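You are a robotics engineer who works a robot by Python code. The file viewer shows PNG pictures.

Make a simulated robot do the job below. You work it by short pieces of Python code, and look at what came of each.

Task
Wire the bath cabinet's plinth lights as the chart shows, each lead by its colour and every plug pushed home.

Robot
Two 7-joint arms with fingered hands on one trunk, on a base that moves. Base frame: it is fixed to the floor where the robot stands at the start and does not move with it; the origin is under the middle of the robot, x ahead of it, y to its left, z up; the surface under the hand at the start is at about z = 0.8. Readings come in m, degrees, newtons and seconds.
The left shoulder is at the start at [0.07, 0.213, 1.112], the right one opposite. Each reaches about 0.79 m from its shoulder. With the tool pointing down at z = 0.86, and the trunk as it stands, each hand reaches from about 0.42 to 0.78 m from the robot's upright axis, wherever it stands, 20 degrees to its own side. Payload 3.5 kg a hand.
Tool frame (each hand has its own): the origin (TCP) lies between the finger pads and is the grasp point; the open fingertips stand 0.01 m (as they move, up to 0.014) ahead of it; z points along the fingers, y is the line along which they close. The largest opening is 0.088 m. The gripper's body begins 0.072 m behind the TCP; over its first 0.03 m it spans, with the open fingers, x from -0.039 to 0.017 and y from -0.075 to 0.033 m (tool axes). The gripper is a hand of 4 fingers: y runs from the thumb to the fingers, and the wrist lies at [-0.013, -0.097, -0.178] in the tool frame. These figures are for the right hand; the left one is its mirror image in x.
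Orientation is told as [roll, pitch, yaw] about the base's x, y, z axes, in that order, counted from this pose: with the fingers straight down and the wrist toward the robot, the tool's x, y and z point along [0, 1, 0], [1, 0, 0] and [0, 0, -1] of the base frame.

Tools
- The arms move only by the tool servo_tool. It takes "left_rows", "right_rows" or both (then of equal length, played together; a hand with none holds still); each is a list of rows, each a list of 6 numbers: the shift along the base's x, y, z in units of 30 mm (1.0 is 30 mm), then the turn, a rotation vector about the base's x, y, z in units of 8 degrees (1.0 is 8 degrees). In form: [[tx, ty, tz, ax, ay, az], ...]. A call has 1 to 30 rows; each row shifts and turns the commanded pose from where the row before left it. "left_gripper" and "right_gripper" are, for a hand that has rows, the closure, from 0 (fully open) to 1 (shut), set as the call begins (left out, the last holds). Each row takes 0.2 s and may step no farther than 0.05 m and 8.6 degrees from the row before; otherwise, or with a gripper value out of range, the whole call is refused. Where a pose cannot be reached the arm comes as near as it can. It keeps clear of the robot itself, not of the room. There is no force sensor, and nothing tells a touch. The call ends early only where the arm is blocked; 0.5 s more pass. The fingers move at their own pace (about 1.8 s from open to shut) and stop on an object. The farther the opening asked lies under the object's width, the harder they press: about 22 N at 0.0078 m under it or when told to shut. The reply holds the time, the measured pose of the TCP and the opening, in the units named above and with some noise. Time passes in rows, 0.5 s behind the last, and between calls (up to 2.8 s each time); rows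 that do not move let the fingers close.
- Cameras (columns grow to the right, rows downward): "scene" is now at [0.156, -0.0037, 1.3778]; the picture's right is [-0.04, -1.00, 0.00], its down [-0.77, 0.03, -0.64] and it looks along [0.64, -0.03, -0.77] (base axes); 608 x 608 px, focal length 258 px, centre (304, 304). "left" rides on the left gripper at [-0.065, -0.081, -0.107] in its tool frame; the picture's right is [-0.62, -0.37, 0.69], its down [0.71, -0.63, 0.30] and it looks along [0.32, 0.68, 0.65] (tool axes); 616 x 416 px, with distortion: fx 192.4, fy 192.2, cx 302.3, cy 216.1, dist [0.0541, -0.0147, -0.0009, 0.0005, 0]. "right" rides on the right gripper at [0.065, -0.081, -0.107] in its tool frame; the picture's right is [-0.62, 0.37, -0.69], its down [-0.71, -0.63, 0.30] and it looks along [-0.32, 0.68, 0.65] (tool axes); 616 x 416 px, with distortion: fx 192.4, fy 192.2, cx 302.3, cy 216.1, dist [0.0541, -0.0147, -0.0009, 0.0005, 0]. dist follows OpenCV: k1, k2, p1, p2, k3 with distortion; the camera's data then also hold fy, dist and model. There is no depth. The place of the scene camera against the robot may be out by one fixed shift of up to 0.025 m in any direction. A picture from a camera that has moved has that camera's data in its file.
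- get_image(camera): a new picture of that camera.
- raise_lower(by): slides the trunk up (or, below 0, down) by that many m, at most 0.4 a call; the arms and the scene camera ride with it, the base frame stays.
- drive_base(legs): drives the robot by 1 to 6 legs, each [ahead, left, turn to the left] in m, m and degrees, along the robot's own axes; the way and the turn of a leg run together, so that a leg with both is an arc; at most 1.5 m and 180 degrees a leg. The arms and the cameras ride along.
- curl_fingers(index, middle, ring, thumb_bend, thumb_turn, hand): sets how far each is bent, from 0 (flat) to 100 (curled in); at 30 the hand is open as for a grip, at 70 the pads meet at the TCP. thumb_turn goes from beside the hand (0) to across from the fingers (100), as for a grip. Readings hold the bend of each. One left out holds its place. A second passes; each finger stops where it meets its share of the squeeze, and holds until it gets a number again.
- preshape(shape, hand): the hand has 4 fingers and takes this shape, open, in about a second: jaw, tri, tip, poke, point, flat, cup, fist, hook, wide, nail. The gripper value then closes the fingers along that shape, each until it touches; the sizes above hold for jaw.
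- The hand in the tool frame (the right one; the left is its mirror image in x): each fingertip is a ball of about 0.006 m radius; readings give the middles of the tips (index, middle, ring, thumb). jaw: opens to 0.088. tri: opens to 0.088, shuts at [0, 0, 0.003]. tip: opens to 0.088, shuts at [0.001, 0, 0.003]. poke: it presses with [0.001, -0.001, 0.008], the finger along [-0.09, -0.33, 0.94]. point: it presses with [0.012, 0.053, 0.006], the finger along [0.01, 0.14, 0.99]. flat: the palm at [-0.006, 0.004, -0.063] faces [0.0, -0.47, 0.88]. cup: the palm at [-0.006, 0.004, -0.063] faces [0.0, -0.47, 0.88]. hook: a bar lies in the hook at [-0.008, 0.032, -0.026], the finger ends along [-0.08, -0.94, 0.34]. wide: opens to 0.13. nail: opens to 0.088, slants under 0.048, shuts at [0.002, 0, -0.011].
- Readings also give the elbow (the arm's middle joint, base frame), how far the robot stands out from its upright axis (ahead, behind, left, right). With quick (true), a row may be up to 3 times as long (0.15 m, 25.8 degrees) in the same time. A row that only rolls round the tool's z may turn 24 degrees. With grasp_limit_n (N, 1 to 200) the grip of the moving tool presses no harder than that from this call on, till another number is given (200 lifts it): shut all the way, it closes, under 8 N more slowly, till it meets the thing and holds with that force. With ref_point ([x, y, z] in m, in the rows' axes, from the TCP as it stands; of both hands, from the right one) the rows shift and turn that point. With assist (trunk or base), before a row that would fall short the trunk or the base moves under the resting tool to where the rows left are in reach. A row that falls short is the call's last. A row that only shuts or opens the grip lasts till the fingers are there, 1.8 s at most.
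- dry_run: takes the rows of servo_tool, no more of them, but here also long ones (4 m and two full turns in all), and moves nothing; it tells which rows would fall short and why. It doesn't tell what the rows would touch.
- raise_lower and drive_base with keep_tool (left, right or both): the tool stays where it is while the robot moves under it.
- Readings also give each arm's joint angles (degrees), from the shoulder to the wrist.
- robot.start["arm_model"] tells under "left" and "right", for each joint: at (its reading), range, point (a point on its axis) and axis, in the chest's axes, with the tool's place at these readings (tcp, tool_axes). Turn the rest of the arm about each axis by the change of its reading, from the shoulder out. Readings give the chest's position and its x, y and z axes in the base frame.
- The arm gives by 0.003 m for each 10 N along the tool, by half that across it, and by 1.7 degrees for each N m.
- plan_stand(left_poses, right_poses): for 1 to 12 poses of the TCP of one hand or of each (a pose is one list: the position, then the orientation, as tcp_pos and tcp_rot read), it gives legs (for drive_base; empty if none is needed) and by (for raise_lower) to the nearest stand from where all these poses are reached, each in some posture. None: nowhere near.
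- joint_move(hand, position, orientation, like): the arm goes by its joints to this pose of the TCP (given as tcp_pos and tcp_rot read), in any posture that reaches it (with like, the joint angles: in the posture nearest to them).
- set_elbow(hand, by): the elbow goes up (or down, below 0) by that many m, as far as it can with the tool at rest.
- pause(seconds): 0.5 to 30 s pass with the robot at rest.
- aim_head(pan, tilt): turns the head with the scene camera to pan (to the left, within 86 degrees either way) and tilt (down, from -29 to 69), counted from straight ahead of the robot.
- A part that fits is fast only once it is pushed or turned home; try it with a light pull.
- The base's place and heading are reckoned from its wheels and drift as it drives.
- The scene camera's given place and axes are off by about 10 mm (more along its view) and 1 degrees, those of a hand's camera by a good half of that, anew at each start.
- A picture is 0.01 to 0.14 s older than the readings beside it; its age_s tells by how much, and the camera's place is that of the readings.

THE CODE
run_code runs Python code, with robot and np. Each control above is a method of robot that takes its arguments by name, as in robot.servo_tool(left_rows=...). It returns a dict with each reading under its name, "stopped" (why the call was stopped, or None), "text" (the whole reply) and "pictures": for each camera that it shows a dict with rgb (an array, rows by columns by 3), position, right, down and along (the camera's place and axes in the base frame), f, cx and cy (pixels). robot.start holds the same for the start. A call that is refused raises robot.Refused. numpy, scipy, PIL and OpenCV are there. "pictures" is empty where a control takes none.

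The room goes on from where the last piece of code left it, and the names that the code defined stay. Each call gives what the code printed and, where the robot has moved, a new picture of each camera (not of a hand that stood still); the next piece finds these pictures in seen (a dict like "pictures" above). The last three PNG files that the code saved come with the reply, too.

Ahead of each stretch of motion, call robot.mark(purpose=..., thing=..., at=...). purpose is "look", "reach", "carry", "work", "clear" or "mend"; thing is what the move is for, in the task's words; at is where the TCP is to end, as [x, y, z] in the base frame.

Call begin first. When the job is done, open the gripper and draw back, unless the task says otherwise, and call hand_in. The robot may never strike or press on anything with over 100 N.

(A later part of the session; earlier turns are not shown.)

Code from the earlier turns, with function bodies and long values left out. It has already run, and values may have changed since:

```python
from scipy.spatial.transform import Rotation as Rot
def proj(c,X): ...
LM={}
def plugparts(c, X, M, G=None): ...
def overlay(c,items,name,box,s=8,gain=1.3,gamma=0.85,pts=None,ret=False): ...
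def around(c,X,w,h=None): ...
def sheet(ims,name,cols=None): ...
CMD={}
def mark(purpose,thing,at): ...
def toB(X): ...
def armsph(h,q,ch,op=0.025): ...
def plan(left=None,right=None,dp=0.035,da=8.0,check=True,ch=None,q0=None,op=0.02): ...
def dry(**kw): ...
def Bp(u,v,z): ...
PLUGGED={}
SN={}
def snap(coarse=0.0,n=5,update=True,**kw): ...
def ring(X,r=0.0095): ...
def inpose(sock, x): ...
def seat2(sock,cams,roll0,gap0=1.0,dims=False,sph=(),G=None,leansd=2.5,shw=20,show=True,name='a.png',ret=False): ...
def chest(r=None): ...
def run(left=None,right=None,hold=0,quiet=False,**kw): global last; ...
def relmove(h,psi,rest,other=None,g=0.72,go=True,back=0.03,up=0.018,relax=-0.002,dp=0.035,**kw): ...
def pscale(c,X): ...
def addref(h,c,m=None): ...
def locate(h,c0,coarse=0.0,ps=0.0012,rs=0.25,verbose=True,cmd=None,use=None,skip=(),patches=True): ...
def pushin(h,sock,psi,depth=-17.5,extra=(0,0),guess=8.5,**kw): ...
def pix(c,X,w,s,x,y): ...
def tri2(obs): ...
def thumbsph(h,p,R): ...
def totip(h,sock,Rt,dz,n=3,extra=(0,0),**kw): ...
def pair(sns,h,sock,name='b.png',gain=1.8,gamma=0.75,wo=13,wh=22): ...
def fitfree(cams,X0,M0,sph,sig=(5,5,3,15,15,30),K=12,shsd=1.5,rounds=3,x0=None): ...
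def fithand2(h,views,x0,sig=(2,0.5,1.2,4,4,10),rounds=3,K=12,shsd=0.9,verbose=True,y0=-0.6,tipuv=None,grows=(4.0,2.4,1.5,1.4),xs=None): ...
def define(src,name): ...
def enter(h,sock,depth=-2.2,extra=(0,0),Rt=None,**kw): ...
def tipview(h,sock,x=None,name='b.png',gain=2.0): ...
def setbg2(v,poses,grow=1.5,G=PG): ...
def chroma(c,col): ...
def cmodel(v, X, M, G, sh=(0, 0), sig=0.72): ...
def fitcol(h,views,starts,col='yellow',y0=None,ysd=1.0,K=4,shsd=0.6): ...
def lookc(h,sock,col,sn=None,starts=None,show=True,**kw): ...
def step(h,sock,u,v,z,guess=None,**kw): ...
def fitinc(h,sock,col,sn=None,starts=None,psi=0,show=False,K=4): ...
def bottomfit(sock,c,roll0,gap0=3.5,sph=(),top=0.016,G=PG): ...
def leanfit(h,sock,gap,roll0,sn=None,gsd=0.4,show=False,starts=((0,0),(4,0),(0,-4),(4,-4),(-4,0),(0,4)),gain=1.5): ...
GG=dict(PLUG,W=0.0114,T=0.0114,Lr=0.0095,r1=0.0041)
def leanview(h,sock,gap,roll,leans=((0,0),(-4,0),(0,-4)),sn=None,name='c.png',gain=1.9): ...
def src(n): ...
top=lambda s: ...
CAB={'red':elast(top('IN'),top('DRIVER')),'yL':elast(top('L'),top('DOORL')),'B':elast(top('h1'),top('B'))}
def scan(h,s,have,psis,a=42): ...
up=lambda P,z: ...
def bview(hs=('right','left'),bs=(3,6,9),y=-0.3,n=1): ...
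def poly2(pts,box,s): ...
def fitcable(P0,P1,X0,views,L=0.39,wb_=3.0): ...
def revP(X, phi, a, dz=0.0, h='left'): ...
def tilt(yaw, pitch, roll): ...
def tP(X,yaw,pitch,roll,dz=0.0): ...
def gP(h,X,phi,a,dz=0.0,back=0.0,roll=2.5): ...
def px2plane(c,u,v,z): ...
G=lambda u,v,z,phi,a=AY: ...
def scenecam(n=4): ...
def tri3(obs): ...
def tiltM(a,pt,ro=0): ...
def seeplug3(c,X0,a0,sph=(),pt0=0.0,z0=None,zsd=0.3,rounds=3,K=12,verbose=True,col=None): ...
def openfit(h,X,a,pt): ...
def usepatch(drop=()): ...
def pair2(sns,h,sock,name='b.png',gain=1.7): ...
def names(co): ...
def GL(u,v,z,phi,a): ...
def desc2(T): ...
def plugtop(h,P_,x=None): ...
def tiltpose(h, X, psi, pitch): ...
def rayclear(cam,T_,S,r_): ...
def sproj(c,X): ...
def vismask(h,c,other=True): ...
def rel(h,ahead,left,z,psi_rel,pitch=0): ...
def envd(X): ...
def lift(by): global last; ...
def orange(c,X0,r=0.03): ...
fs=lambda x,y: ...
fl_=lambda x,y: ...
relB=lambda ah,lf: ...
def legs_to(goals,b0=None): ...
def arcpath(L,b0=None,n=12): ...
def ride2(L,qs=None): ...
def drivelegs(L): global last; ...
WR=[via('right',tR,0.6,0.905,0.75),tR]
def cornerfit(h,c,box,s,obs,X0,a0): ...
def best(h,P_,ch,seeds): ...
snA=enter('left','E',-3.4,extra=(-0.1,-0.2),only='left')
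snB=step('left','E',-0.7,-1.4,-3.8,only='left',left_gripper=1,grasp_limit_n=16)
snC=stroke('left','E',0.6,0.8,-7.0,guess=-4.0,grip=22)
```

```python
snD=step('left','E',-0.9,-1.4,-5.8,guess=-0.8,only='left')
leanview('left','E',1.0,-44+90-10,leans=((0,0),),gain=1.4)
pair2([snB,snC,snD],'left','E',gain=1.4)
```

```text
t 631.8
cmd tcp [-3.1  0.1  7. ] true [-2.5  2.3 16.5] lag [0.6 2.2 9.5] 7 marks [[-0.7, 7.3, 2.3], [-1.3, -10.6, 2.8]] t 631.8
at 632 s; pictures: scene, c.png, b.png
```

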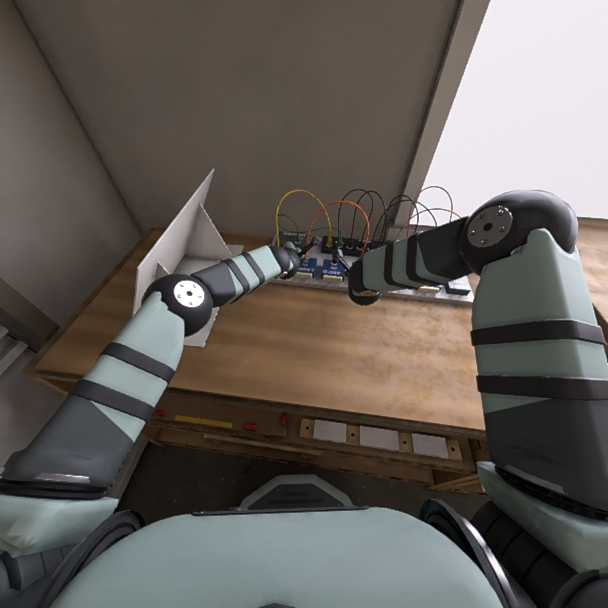

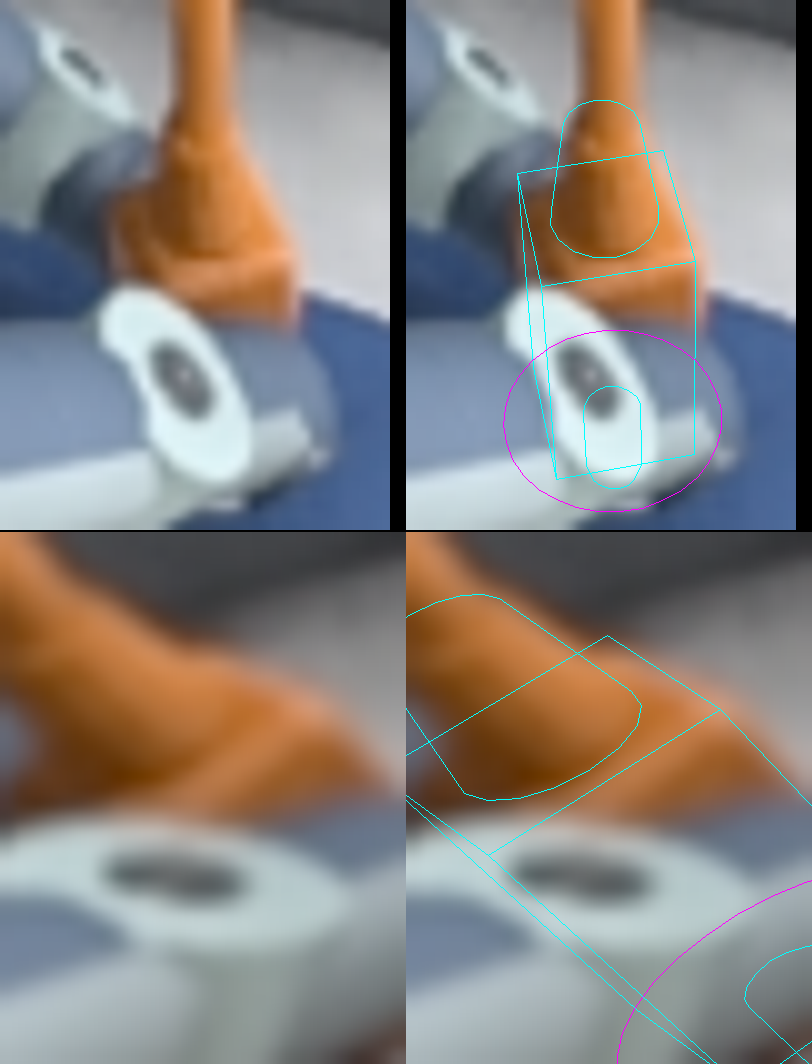

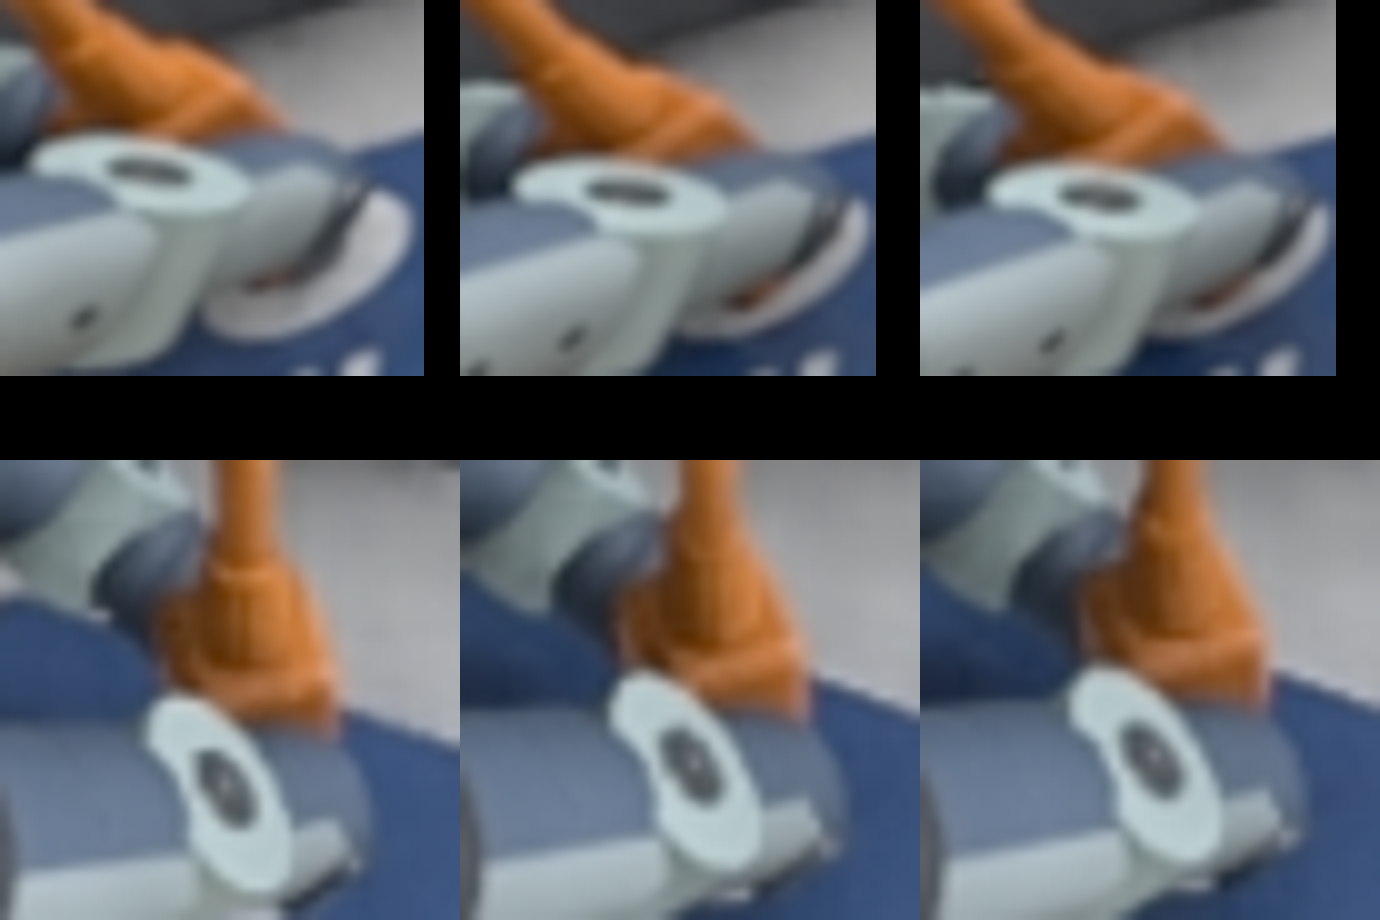

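```python
snE=step('left','E',1.1,2.2,13.5,guess=1.2,only='left')
leanview('left','E',1.0,-44+90-10,leans=((0,0),),gain=1.4)
pair2([snC,snD,snE],'left','E',gain=1.4)
```

```text
t 632.9
cmd tcp [-2.   2.3 20.5] true [-2.4  1.9 18.9] lag [-0.4 -0.4 -1.6] 7 marks [[-0.7, 7.3, 2.3], [0.8, -10.4, 1.7]] t 632.9
at 633 s; pictures: scene, left, c.png, b.png
```

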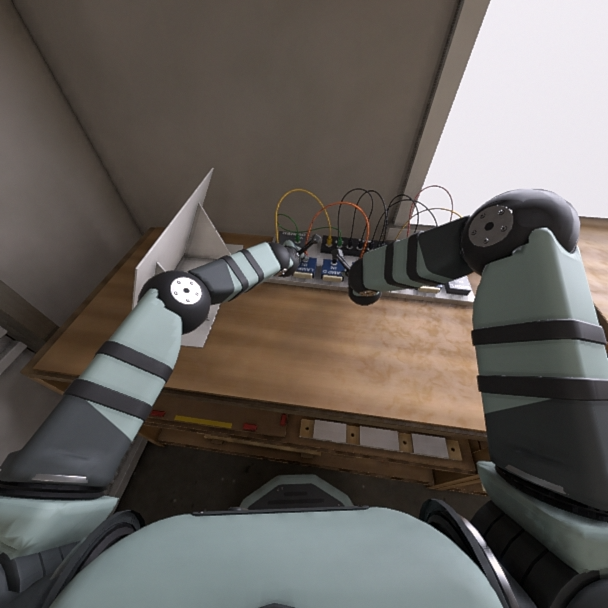

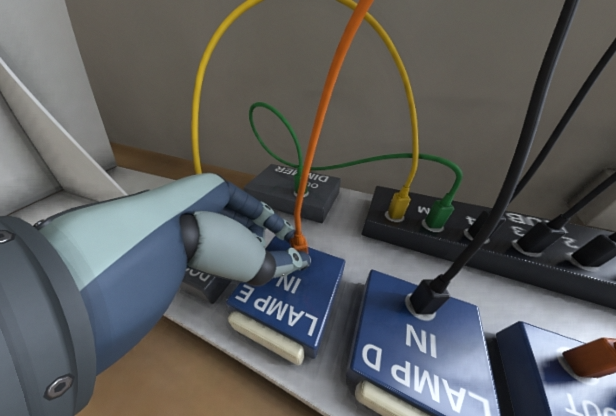

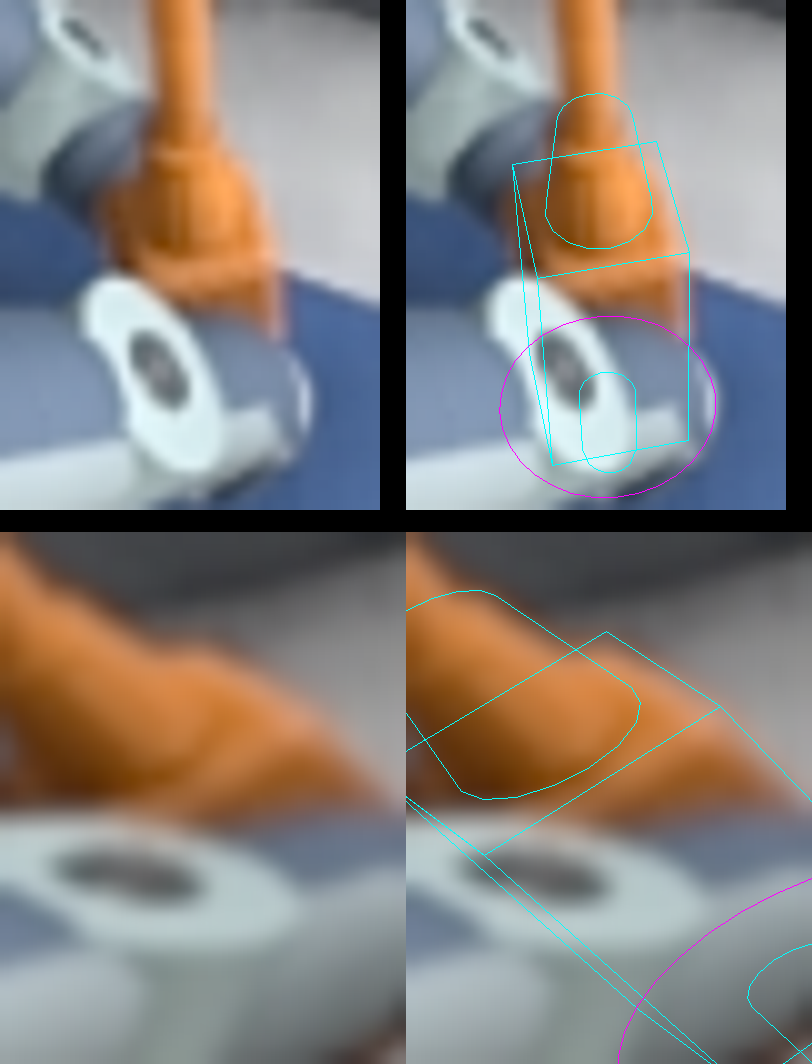

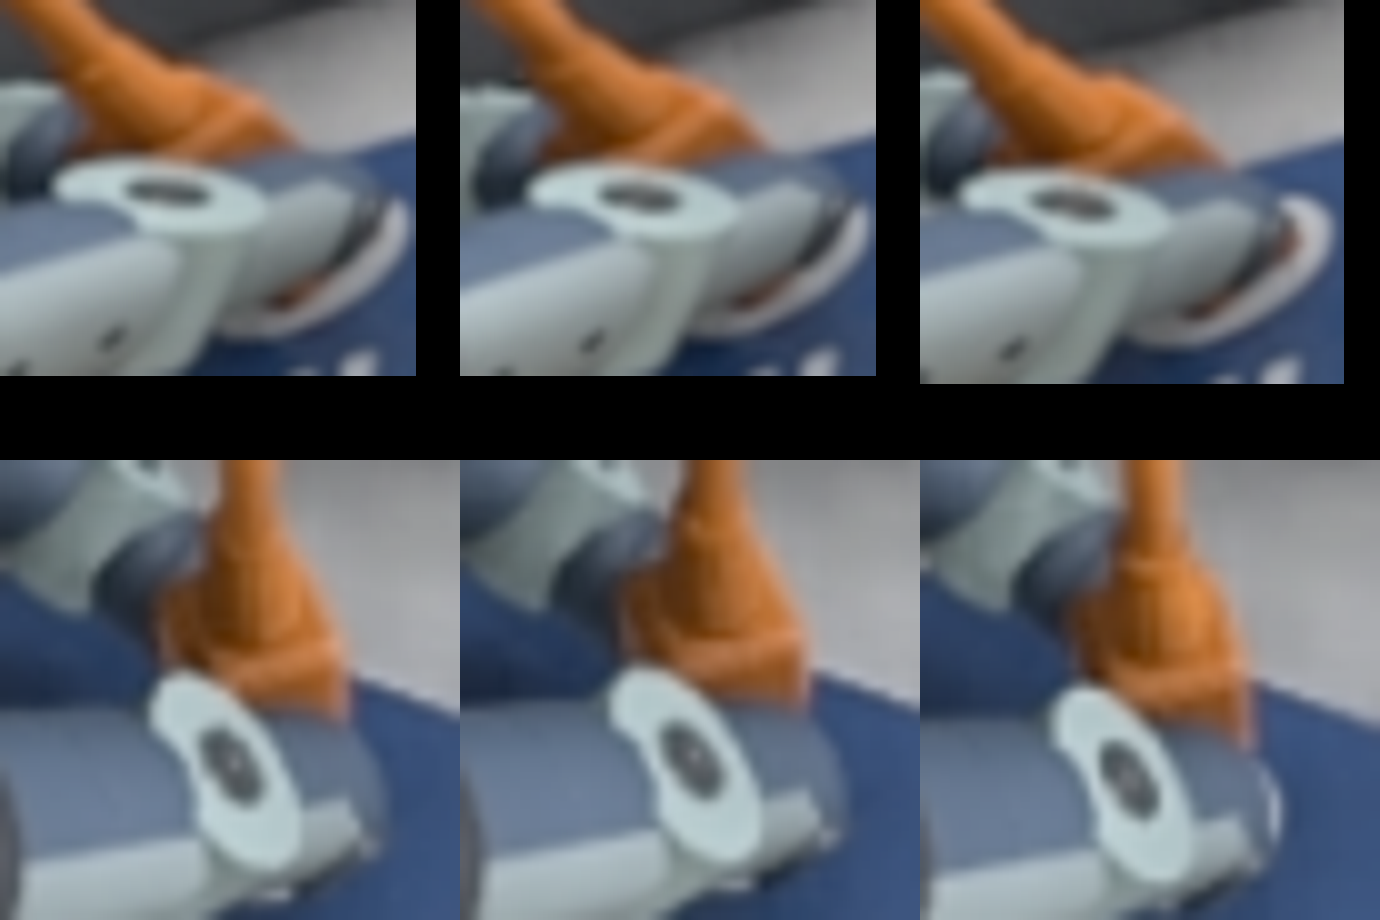

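```python
PLUGGED['E']='orange'
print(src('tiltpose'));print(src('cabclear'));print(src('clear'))
print({k:np.round(toB(np.array(v))[[0,len(v)//2,-1]] if np.ndim(v)==2 else 0,3).tolist() for k,v in CAB.items()} if False else list(CAB))
p,R=CMD['left'];print(toB(p))
pr,Rr=CMD['right'];print(toB(pr))
def yawed(R,d): return Rot.from_rotvec([0,0,np.radians(d)]).as_matrix()@R
restL=[(Bp(0.90,0.255,0.925),yawed(R,6)),(Bp(0.80,0.25,0.96),yawed(R,14))]
PS=relmove('left',-44,restL,g=0.72,go=False)
for q in PS['left']: print(toB(q[0]).round(3))
```

```text
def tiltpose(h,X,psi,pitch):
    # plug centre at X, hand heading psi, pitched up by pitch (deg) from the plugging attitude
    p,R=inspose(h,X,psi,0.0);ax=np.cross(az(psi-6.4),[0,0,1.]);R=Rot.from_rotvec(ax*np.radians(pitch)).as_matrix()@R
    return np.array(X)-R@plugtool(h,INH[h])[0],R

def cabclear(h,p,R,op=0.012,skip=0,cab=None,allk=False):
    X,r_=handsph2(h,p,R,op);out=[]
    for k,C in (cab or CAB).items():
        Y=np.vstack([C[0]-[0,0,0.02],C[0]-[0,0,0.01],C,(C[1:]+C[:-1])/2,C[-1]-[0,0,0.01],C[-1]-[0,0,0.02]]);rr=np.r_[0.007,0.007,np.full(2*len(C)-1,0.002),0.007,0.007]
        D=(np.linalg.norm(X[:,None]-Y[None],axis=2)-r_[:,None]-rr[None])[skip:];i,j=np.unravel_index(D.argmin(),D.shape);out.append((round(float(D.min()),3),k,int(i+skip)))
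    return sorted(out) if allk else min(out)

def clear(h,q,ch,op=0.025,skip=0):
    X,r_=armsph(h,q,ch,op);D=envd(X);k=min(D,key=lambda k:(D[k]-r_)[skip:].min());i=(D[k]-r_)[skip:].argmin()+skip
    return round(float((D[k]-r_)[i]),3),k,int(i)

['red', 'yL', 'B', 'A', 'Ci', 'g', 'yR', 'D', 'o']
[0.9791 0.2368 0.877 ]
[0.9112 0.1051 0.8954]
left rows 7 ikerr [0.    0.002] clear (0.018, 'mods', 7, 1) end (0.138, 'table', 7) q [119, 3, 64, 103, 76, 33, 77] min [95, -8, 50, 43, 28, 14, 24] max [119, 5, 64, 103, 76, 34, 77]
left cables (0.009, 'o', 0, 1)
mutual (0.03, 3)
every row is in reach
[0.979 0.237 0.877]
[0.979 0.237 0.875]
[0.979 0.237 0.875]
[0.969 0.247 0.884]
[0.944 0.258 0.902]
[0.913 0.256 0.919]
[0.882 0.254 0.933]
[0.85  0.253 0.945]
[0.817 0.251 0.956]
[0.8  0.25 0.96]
at 633 s; pictures: scene
```

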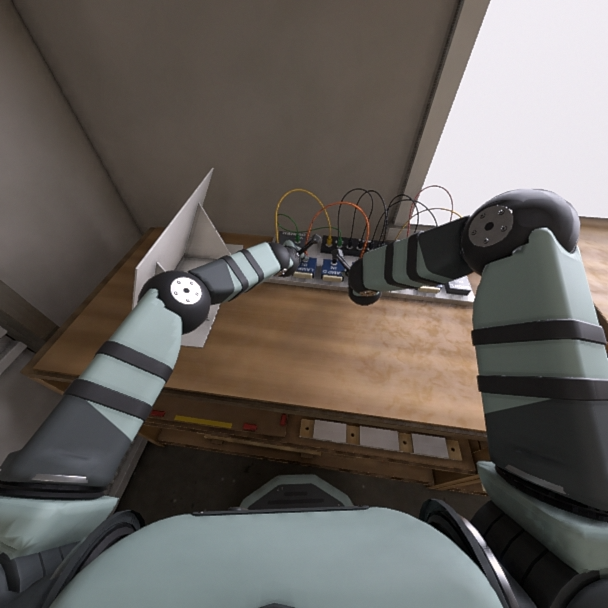

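```python
ch=chest()
for q in plan.Q['left']:
    X,r_=armsph('left',q,ch,0.03);D=envd(X);print({k:round(float((D[k]-r_)[2:].min()),3) for k in D},np.round(q).astype(int))
print([j['range'] for j in robot.start['arm_model']['left']['joints']] if 'joints' in robot.start['arm_model']['left'] else robot.start['arm_model']['left'].keys())
```

```text
{'table': 0.053, 'board': 0.031, 'mods': 0.009, 'chart': 0.095, 'stand': 0.134, 'nbr': 0.586, 'back': 0.166, 'lwall': 0.454, 'floor': 0.867} [95 -8 50 43 28 14 24]
{'table': 0.062, 'board': 0.04, 'mods': 0.018, 'chart': 0.083, 'stand': 0.125, 'nbr': 0.597, 'back': 0.177, 'lwall': 0.44, 'floor': 0.876} [99 -3 51 51 29 17 26]
{'table': 0.08, 'board': 0.058, 'mods': 0.036, 'chart': 0.077, 'stand': 0.128, 'nbr': 0.608, 'back': 0.202, 'lwall': 0.413, 'floor': 0.894} [104   2  52  65  32  23  29]
{'table': 0.097, 'board': 0.076, 'mods': 0.061, 'chart': 0.09, 'stand': 0.138, 'nbr': 0.602, 'back': 0.234, 'lwall': 0.405, 'floor': 0.911} [108   4  55  75  41  29  38]
{'table': 0.111, 'board': 0.101, 'mods': 0.088, 'chart': 0.106, 'stand': 0.16, 'nbr': 0.598, 'back': 0.267, 'lwall': 0.402, 'floor': 0.925} [112   5  58  84  51  32  48]
{'table': 0.123, 'board': 0.126, 'mods': 0.115, 'chart': 0.121, 'stand': 0.176, 'nbr': 0.595, 'back': 0.301, 'lwall': 0.404, 'floor': 0.937} [115   5  61  92  61  34  59]
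{'table': 0.134, 'board': 0.151, 'mods': 0.144, 'chart': 0.137, 'stand': 0.182, 'nbr': 0.592, 'back': 0.335, 'lwall': 0.411, 'floor': 0.948} [117   4  63 100  71  34  71]
{'table': 0.138, 'board': 0.165, 'mods': 0.16, 'chart': 0.145, 'stand': 0.185, 'nbr': 0.59, 'back': 0.353, 'lwall': 0.416, 'floor': 0.952} [119   3  64 103  76  33  77]
dict_keys(['at', 'range', 'point', 'axis', 'slides', 'tcp', 'tool_axes'])
at 633 s; pictures: none, as the robot has not moved
```

```python
mark('clear','orange plug in LAMP E IN',PS['left'][-1][0])
run(**PS,only='left',left_gripper=0.72)
sn=snap(0.006,n=12)
x=seat2('E',[SN['right']['c']],36,name='a.png')
c=SN['right']['c']
sheet([overlay(c,[],'',around(c,LM['E']+[0,0,0.014],36),9,gain=1.4,gamma=0.8,ret=True),overlay(c,[plugparts(c,*inpose('E',[1.0,0,0,x[3],0,0]),GG),proj(c,ring(LM['E'],0.0091))],'',around(c,LM['E']+[0,0,0.014],36),9,gain=1.4,gamma=0.8,ret=True)],'b.png',2)
from PIL import Image
Image.fromarray(np.clip(c['rgb'],0,255).astype(np.uint8)).resize((1540,1040),Image.LANCZOS).save('c.png')
```

```text
left cmd B [0.8  0.25 0.96] read-cmd [-0.5  2.4 -1. ] rot [ 0.1  0.1 -0.1] tips [[0.4, 18.4, 2.4], [0.2, -18.3, 2.0]] q [120, 2, 62, 104, 74, 32, 78]
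right cmd B [0.9112 0.1051 0.8954] read-cmd [0.  0.9 0.2] rot [-0.3 -0.1 -0.1] tips [[0.5, 15.4, 3.2], [0.6, -15.9, 2.9]] q [123, 7, 25, 97, 36, 32, 70]
t 636.2
left loc d [-0.4  1.4 -0.9] [ 0.08  0.07 -0.07] sd [0.61 0.7  0.78] et dt dn-1 dn+1 en-1 en+1 doorrn-1 doorrn+1 dimmern-1 rms 0.06
right loc d [-0.2  0.6 -0.2] [-0.01  0.03  0.01] sd [0.44 0.29 0.62] et dt dn-1 dn+1 en-1 en+1 dimmern-1 rms 0.02
E gap 0.30 lean u 6.8 v 9.5 roll 39 sd [0.08 0.27 0.2 ] shift [0.14 0.18 0.95] {} cost 2139
at 636 s; pictures: scene, left, a.png, b.png, c.png
```

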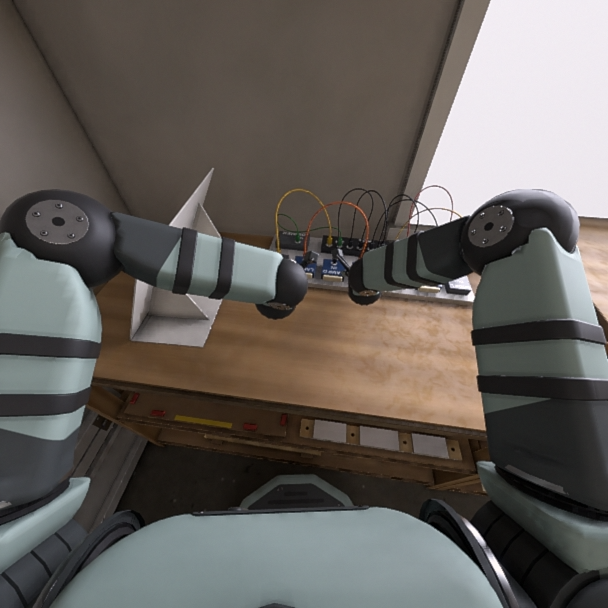

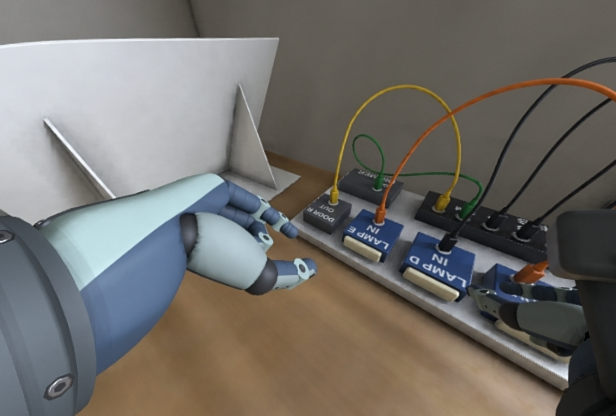

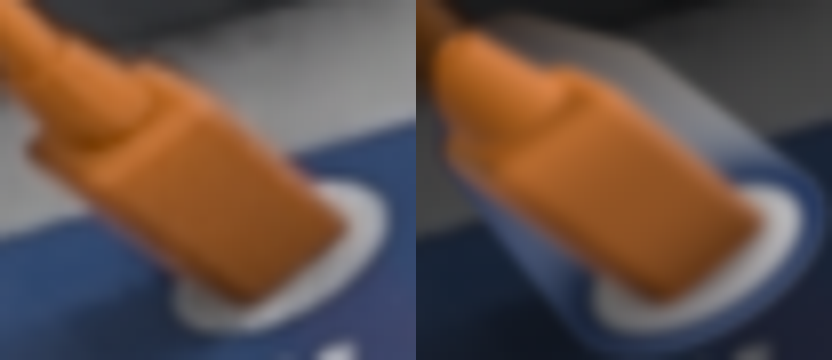

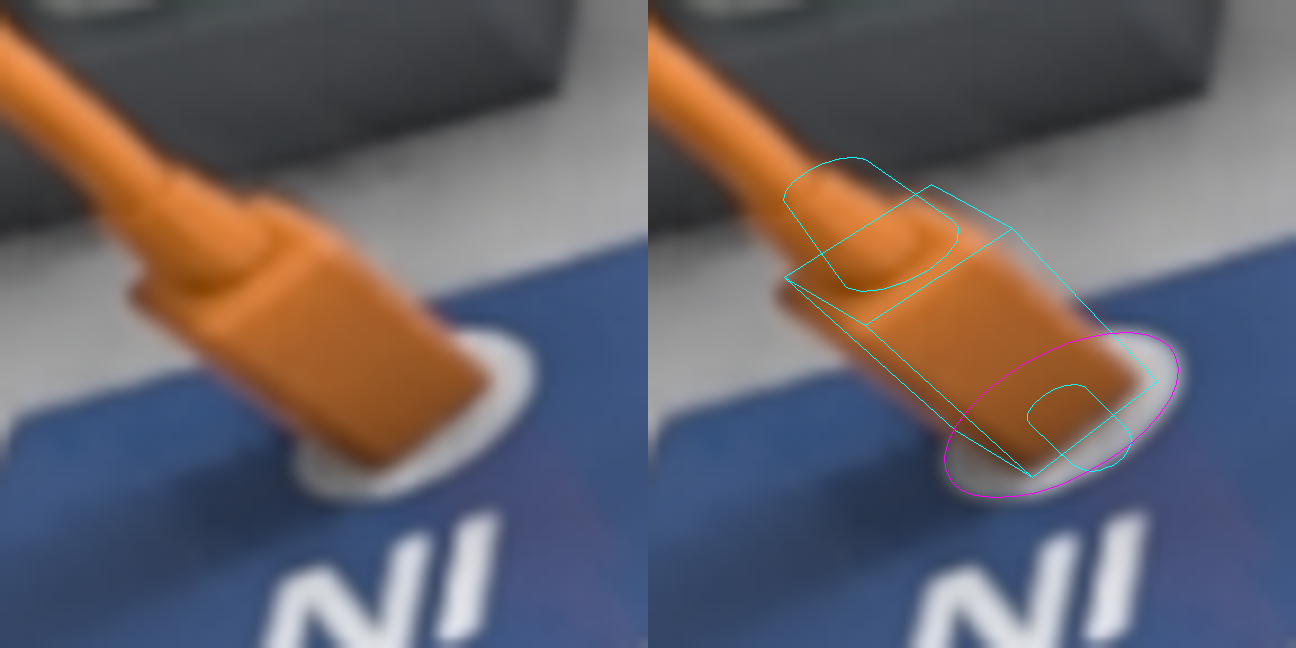

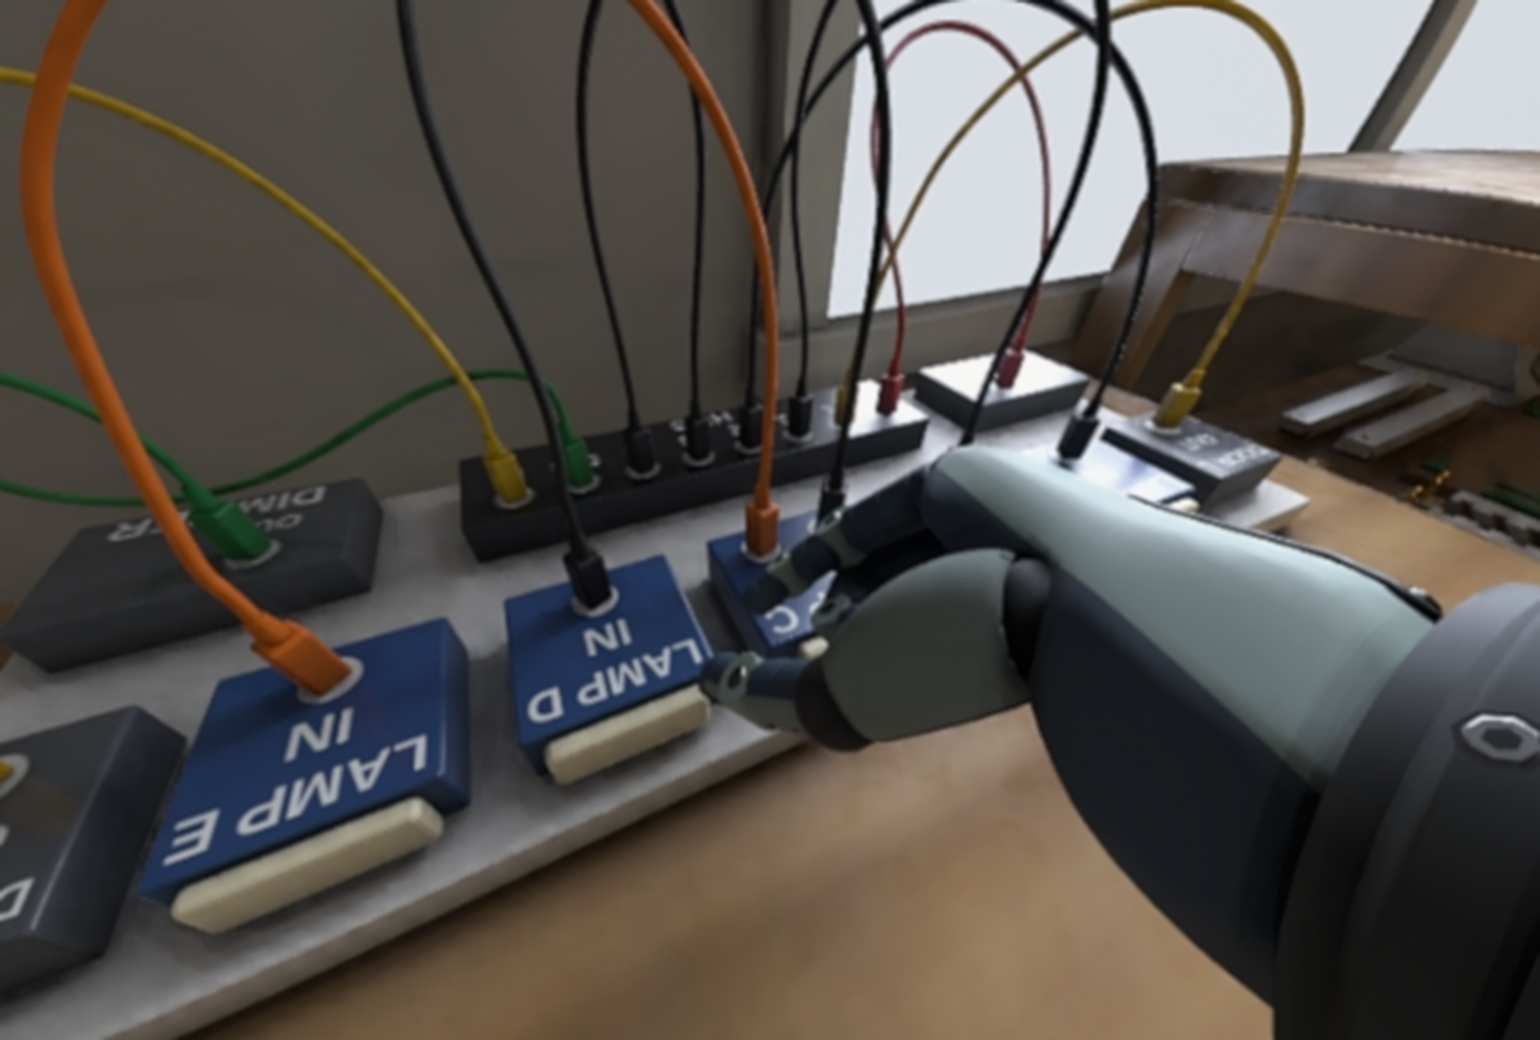

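```python
x=seat2('E',[SN['right']['c'],SN['left']['c']],38,name='a.png',leansd=1.0)
x=seat2('E',[SN['right']['c'],SN['left']['c']],38,name='b.png',leansd=0.3,dims=True)
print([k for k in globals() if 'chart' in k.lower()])
import glob,os
print(sorted([(os.path.getmtime(f),f) for f in glob.glob('*.png')+glob.glob('/tmp/*.png')])[:40])
```

```text
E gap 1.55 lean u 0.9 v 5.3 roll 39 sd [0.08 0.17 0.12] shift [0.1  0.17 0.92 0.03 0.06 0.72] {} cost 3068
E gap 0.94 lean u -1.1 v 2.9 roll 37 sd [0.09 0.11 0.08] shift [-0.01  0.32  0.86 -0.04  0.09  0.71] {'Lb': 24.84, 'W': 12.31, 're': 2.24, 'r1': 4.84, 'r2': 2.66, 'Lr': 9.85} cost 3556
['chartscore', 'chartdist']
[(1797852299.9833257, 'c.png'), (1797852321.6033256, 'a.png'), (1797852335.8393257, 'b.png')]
at 636 s; pictures: a.png, b.png
```

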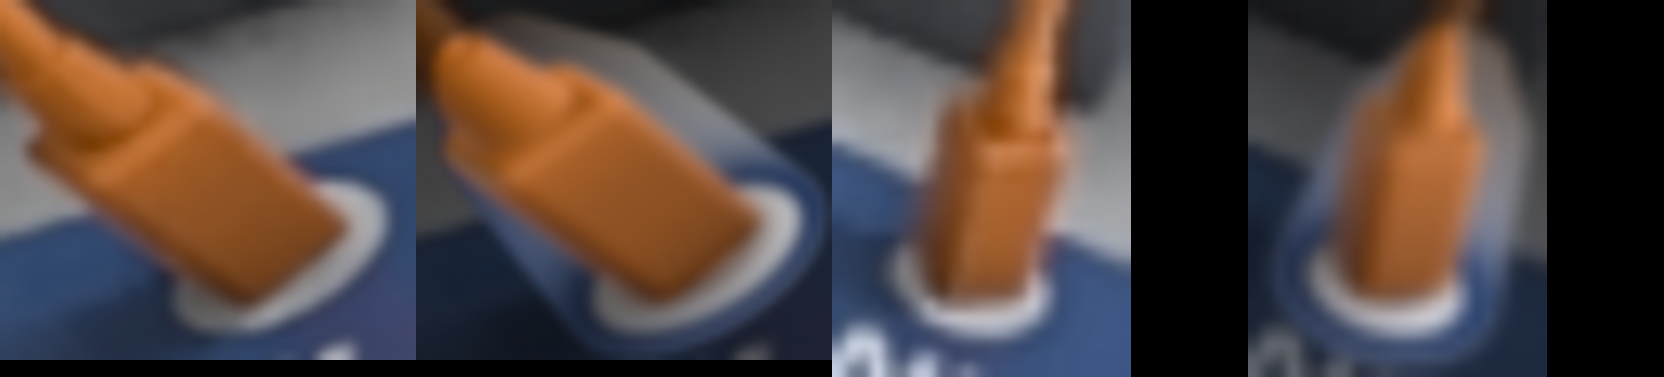

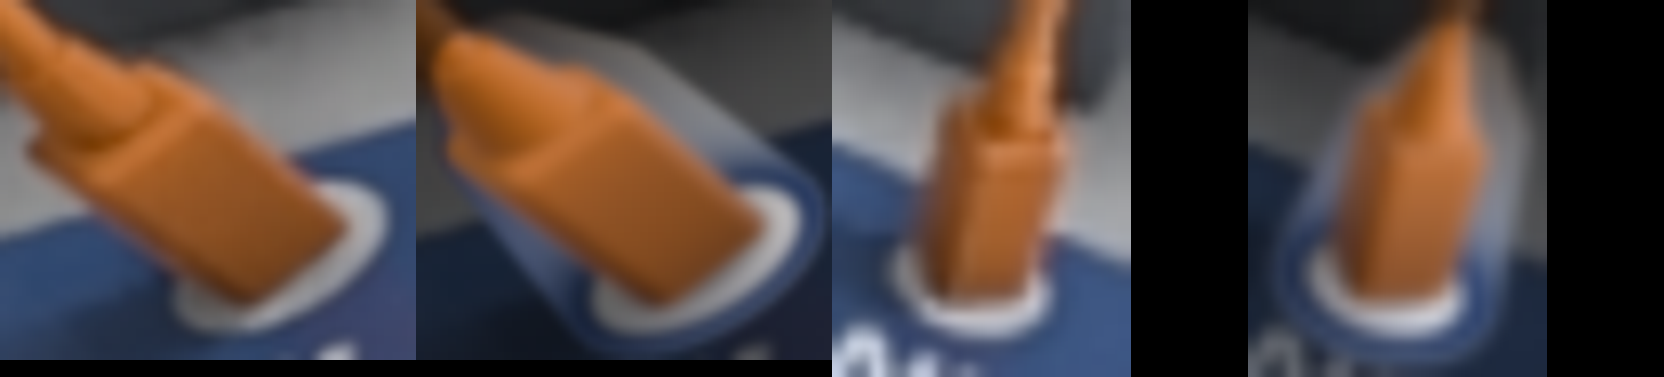

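```python
cR=SN['right']['c'];cL=SN['left']['c']
def crops(c,names,name,ncol=5,gain=1.7):
    ims=[]
    for s in names:
        d=np.linalg.norm(c['position']-LM[s]);w=int(max(12,5.0/d));pt=proj(c,LM[s][None]+[0,0,0.012])[0]
        if not(w<pt[0]<616-w and w<pt[1]<416-w): print('out',s);continue
        ims.append(overlay(c,[],s,around(c,LM[s]+[0,0,0.012],w),max(1,int(180/w)),gain=gain,gamma=0.7,ret=True))
    sheet(ims,name,ncol)
crops(cR,['DIMMER','E','D','Co','Ci','R','DIM','h4','h3','h2','h1','L','IN','DRIVER','A','DOORL'],'a.png',4)
crops(cL,['DOORR','DIMMER','E','D','R','DIM','h4','h3'],'b.png',4)
pr,Rr=CMD['right']
WR=[(Bp(0.865,0.06,0.915),yawed(Rr,-6)),(Bp(0.79,-0.03,0.96),yawed(Rr,-16))]
PS=plan(right=WR,dp=0.035,op=0.03);dry(**PS)
ch=chest()
for q in plan.Q['right']:
    X,r_=armsph('right',q,ch,0.05);D=envd(X);print({k:round(float((D[k]-r_)[2:].min()),3) for k in ['table','board','mods','nbr']},np.round(q).astype(int))
```

```text
Traceback (most recent call last):
  File "code505", line 9, in <module>
    crops(cR,['DIMMER','E','D','Co','Ci','R','DIM','h4','h3','h2','h1','L','IN','DRIVER','A','DOORL'],'a.png',4)
    ~~~~~^^^^^^^^^^^^^^^^^^^^^^^^^^^^^^^^^^^^^^^^^^^^^^^^^^^^^^^^^^^^^^^^^^^^^^^^^^^^^^^^^^^^^^^^^^^^^^^^^^^^^^^
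  File "code505", line 6, in crops
    if not(w<pt[0]<616-w and w<pt[1]<416-w): print('out',s);continue
             ~~^^^
IndexError: invalid index to scalar variable.
at 636 s; pictures: none, as the robot has not moved
```

```python
def crops(c,names,name,ncol=5,gain=1.7):
    ims=[]
    for s in names:
        d=np.linalg.norm(c['position']-LM[s]);w=int(max(12,5.0/d));pt=np.reshape(proj(c,LM[s][None]+[0,0,0.012]),-1)
        if not(w<pt[0]<616-w and w<pt[1]<416-w): print('out',s);continue
        ims.append(overlay(c,[],s,around(c,LM[s]+[0,0,0.012],w),max(1,int(180/w)),gain=gain,gamma=0.7,ret=True))
    sheet(ims,name,ncol)
crops(cR,['DIMMER','E','D','Co','Ci','R','DIM','h4','h3','h2','h1','L','IN','DRIVER','A','DOORL'],'a.png',4)
crops(cL,['DOORR','DIMMER','E','D','R','DIM','h4','h3'],'b.png',4)
pr,Rr=CMD['right']
WR=[(Bp(0.865,0.06,0.915),yawed(Rr,-6)),(Bp(0.79,-0.03,0.96),yawed(Rr,-16))]
PS=plan(right=WR,dp=0.035,op=0.03);dry(**PS)
ch=chest()
for q in plan.Q['right']:
    X,r_=armsph('right',q,ch,0.05);D=envd(X);print({k:round(float((D[k]-r_)[2:].min()),3) for k in ['table','board','mods','nbr']},np.round(q).astype(int))
```

```text
right rows 7 ikerr [0.    0.001] clear (0.05, 'mods', 2, 1) end (0.137, 'table', 7) q [145, 15, 21, 134, 58, 35, 99] min [122, 7, 21, 97, 35, 32, 69] max [145, 15, 25, 134, 58, 36, 99]
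right cables (0.056, 'o', 0, 1)
mutual (0.037, 0)
every row is in reach
{'table': 0.072, 'board': 0.053, 'mods': 0.042, 'nbr': 0.36} [122   7  25  97  35  32  69]
{'table': 0.077, 'board': 0.061, 'mods': 0.048, 'nbr': 0.359} [124   8  25 100  38  33  72]
{'table': 0.086, 'board': 0.08, 'mods': 0.065, 'nbr': 0.36} [128   9  25 107  43  35  78]
{'table': 0.096, 'board': 0.096, 'mods': 0.085, 'nbr': 0.36} [131  10  25 114  48  36  84]
{'table': 0.107, 'board': 0.115, 'mods': 0.107, 'nbr': 0.36} [135  11  25 120  52  36  90]
{'table': 0.118, 'board': 0.136, 'mods': 0.13, 'nbr': 0.355} [138  12  24 126  55  36  94]
{'table': 0.131, 'board': 0.158, 'mods': 0.153, 'nbr': 0.334} [142  14  22 131  57  35  98]
{'table': 0.137, 'board': 0.169, 'mods': 0.165, 'nbr': 0.324} [145  15  21 134  58  35  99]
at 636 s; pictures: scene, a.png, b.png
```

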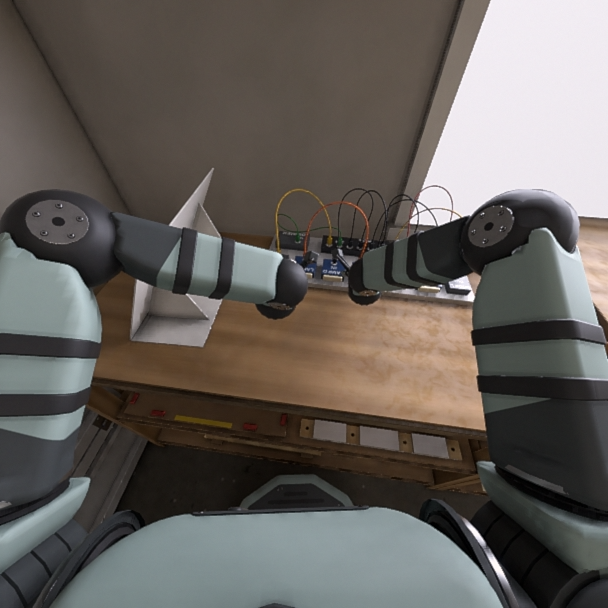

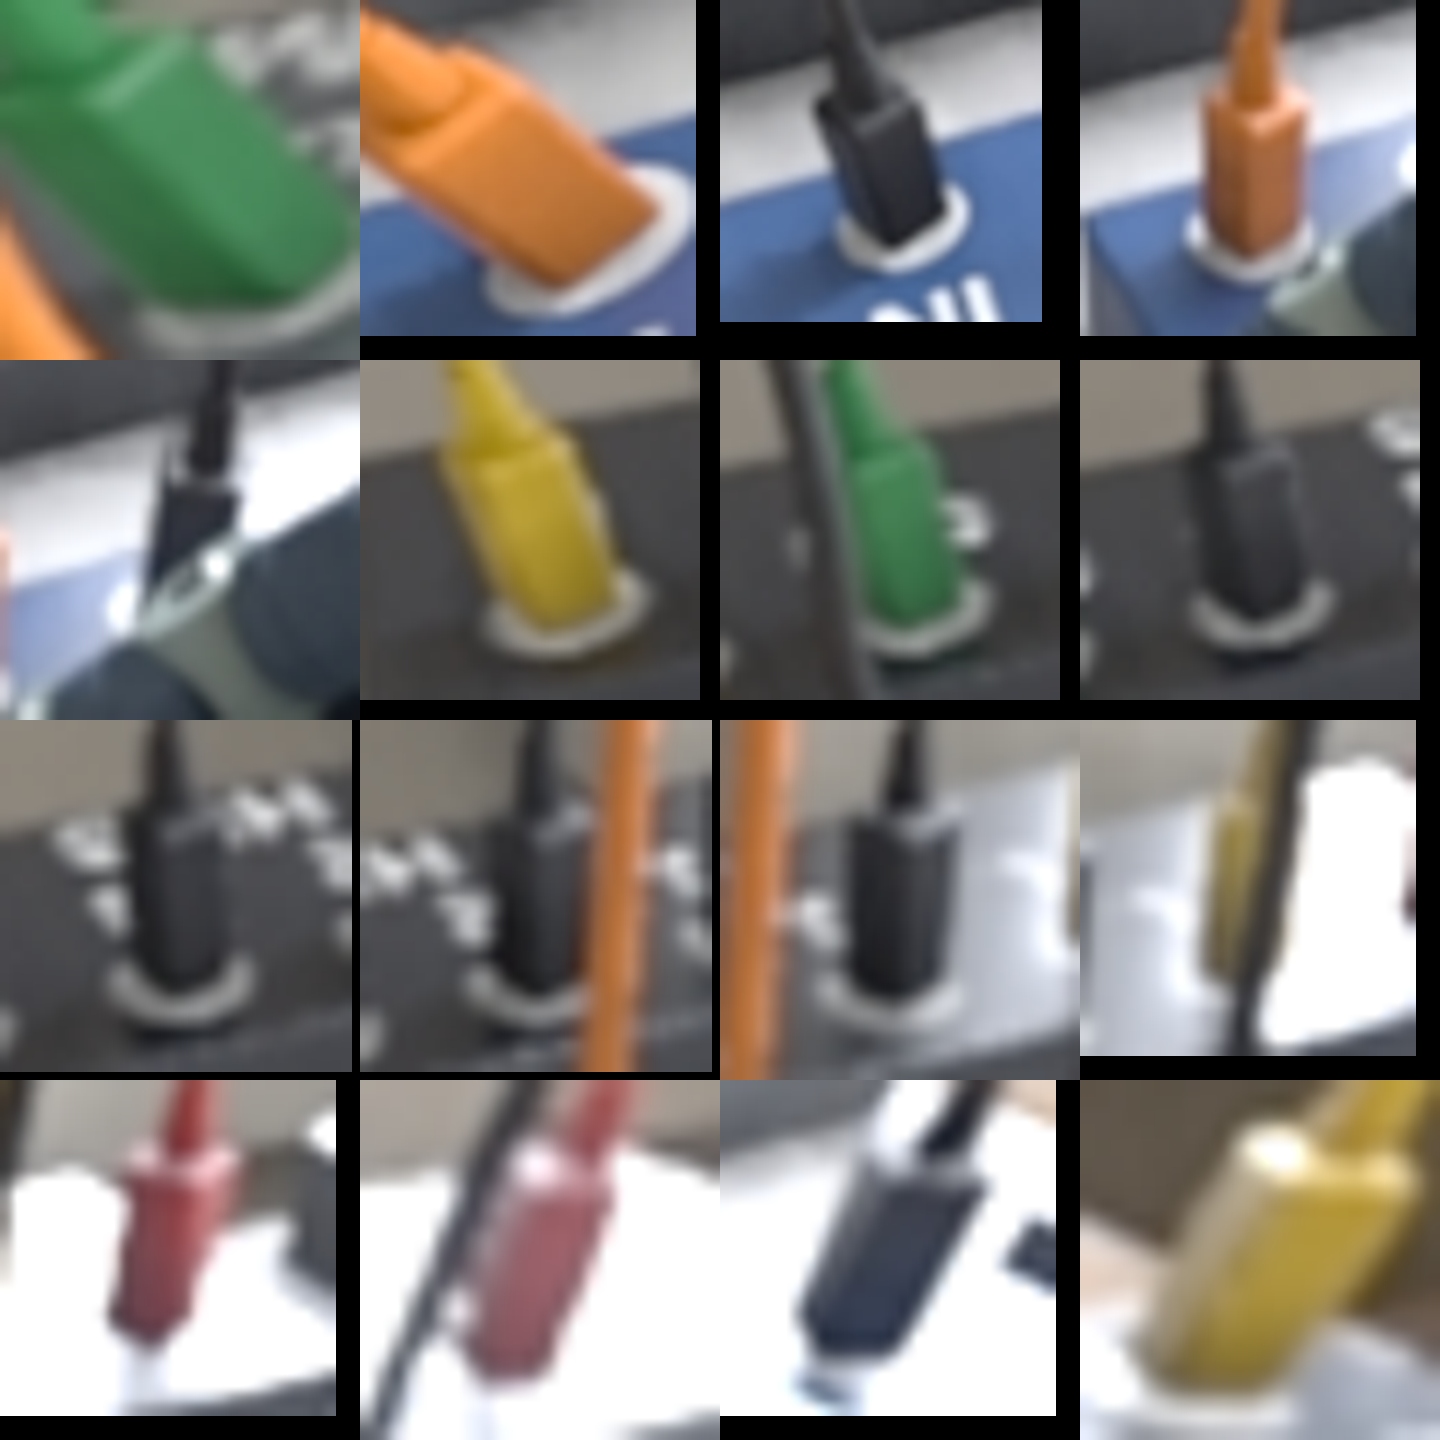

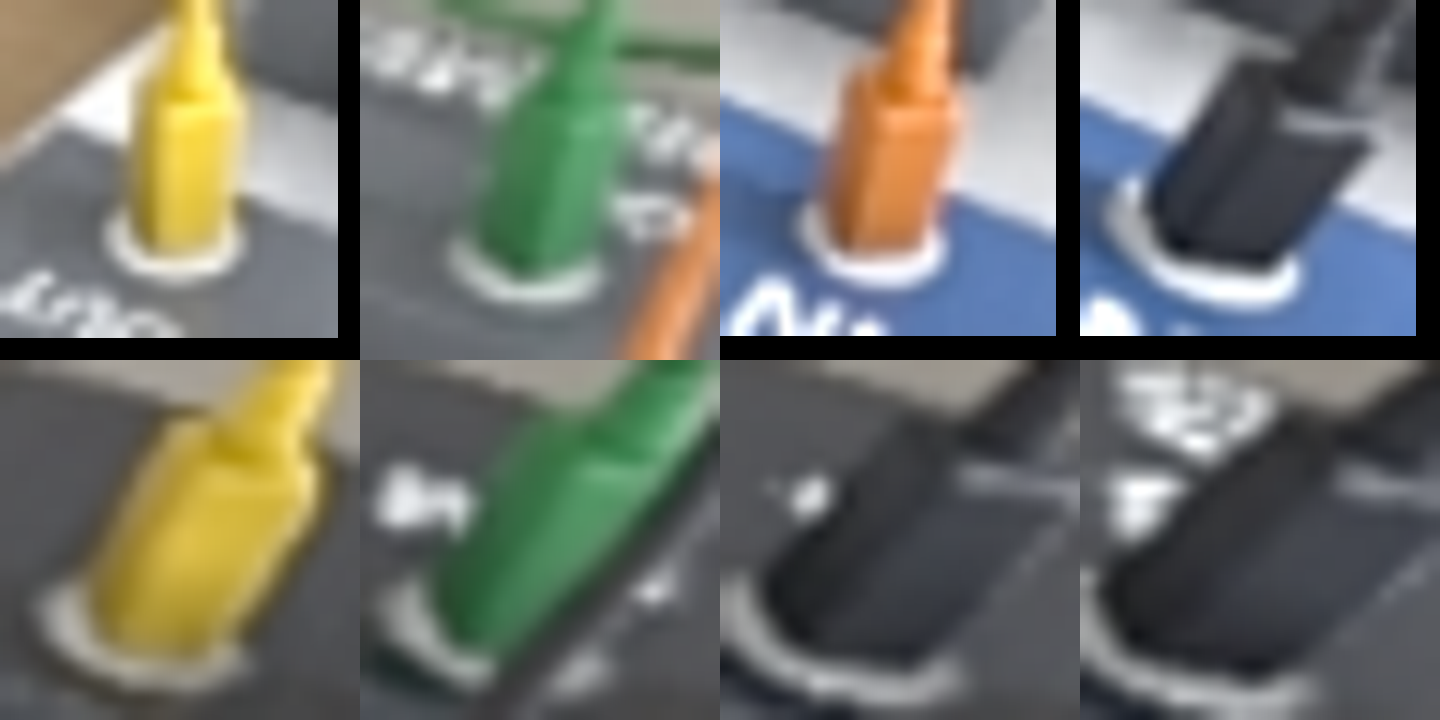

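```python
WR=[(Bp(0.87,0.06,0.918),yawed(Rr,-5)),(Bp(0.81,-0.03,0.965),yawed(Rr,-12))]
PS=plan(right=WR,dp=0.03,op=0.045)
if dry(**PS):
    mark('clear','plinth light board',WR[-1][0])
    run(**PS,left_gripper=0.0,right_gripper=0.0)
    print({k:last[k] for k in last if 'open' in k})
    sn=snap(0.008,n=14)
    cR=SN['right']['c'];cL=SN['left']['c']
    Image.fromarray(np.clip(cR['rgb'],0,255).astype(np.uint8)).resize((1848,1248),Image.LANCZOS).save('c.png')
    crops(cR,['DOORR','DIMMER','E','D','Co','Ci','B','A','DOORL','R','DIM','h4','h3','h2','h1','L','IN','DRIVER'],'a.png',5,gain=1.3)
```

```text
right rows 8 ikerr [0.    0.001] clear (0.048, 'mods', 2, 1) end (0.142, 'table', 7) q [146, 20, 19, 130, 50, 36, 85] min [122, 7, 19, 97, 35, 32, 69] max [146, 20, 25, 130, 50, 36, 85]
right cables (0.048, 'o', 0, 1)
mutual (0.037, 0)
every row is in reach
left cmd B [0.7996 0.2514 0.9591] read-cmd [0.6 1.2 0.6] rot [-0.  -0.1 -0. ] tips [[0.5, 49.5, 1.6], [0.0, -49.1, 0.4]] q [120, 3, 62, 104, 74, 32, 78]
right cmd B [ 0.81  -0.03   0.965] read-cmd [0.7 1.5 0.8] rot [ 0.1 -0.1  0.3] tips [[-0.2, 50.0, 2.3], [0.9, -50.0, 0.8]] q [146, 20, 19, 131, 50, 37, 85]
t 638.9
{}
left loc d [ 0.5  0.7 -0. ] [ 0.07 -0.01  0.04] sd [0.66 0.71 0.74] et dt cot cin+1 dn-1 dn+1 en-1 en+1 doorrn-1 doorrn+1 rms 0.07
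right loc d [-1.3  2.6  1.1] [ 0.05 -0.04  0.08] sd [0.94 0.82 1.02] dt cot cit cin-1 cin+1 dn-1 dn+1 rms 0.06
out DOORR
out DIMMER
out E
at 655 s; pictures: scene, right, left, c.png, a.png
```

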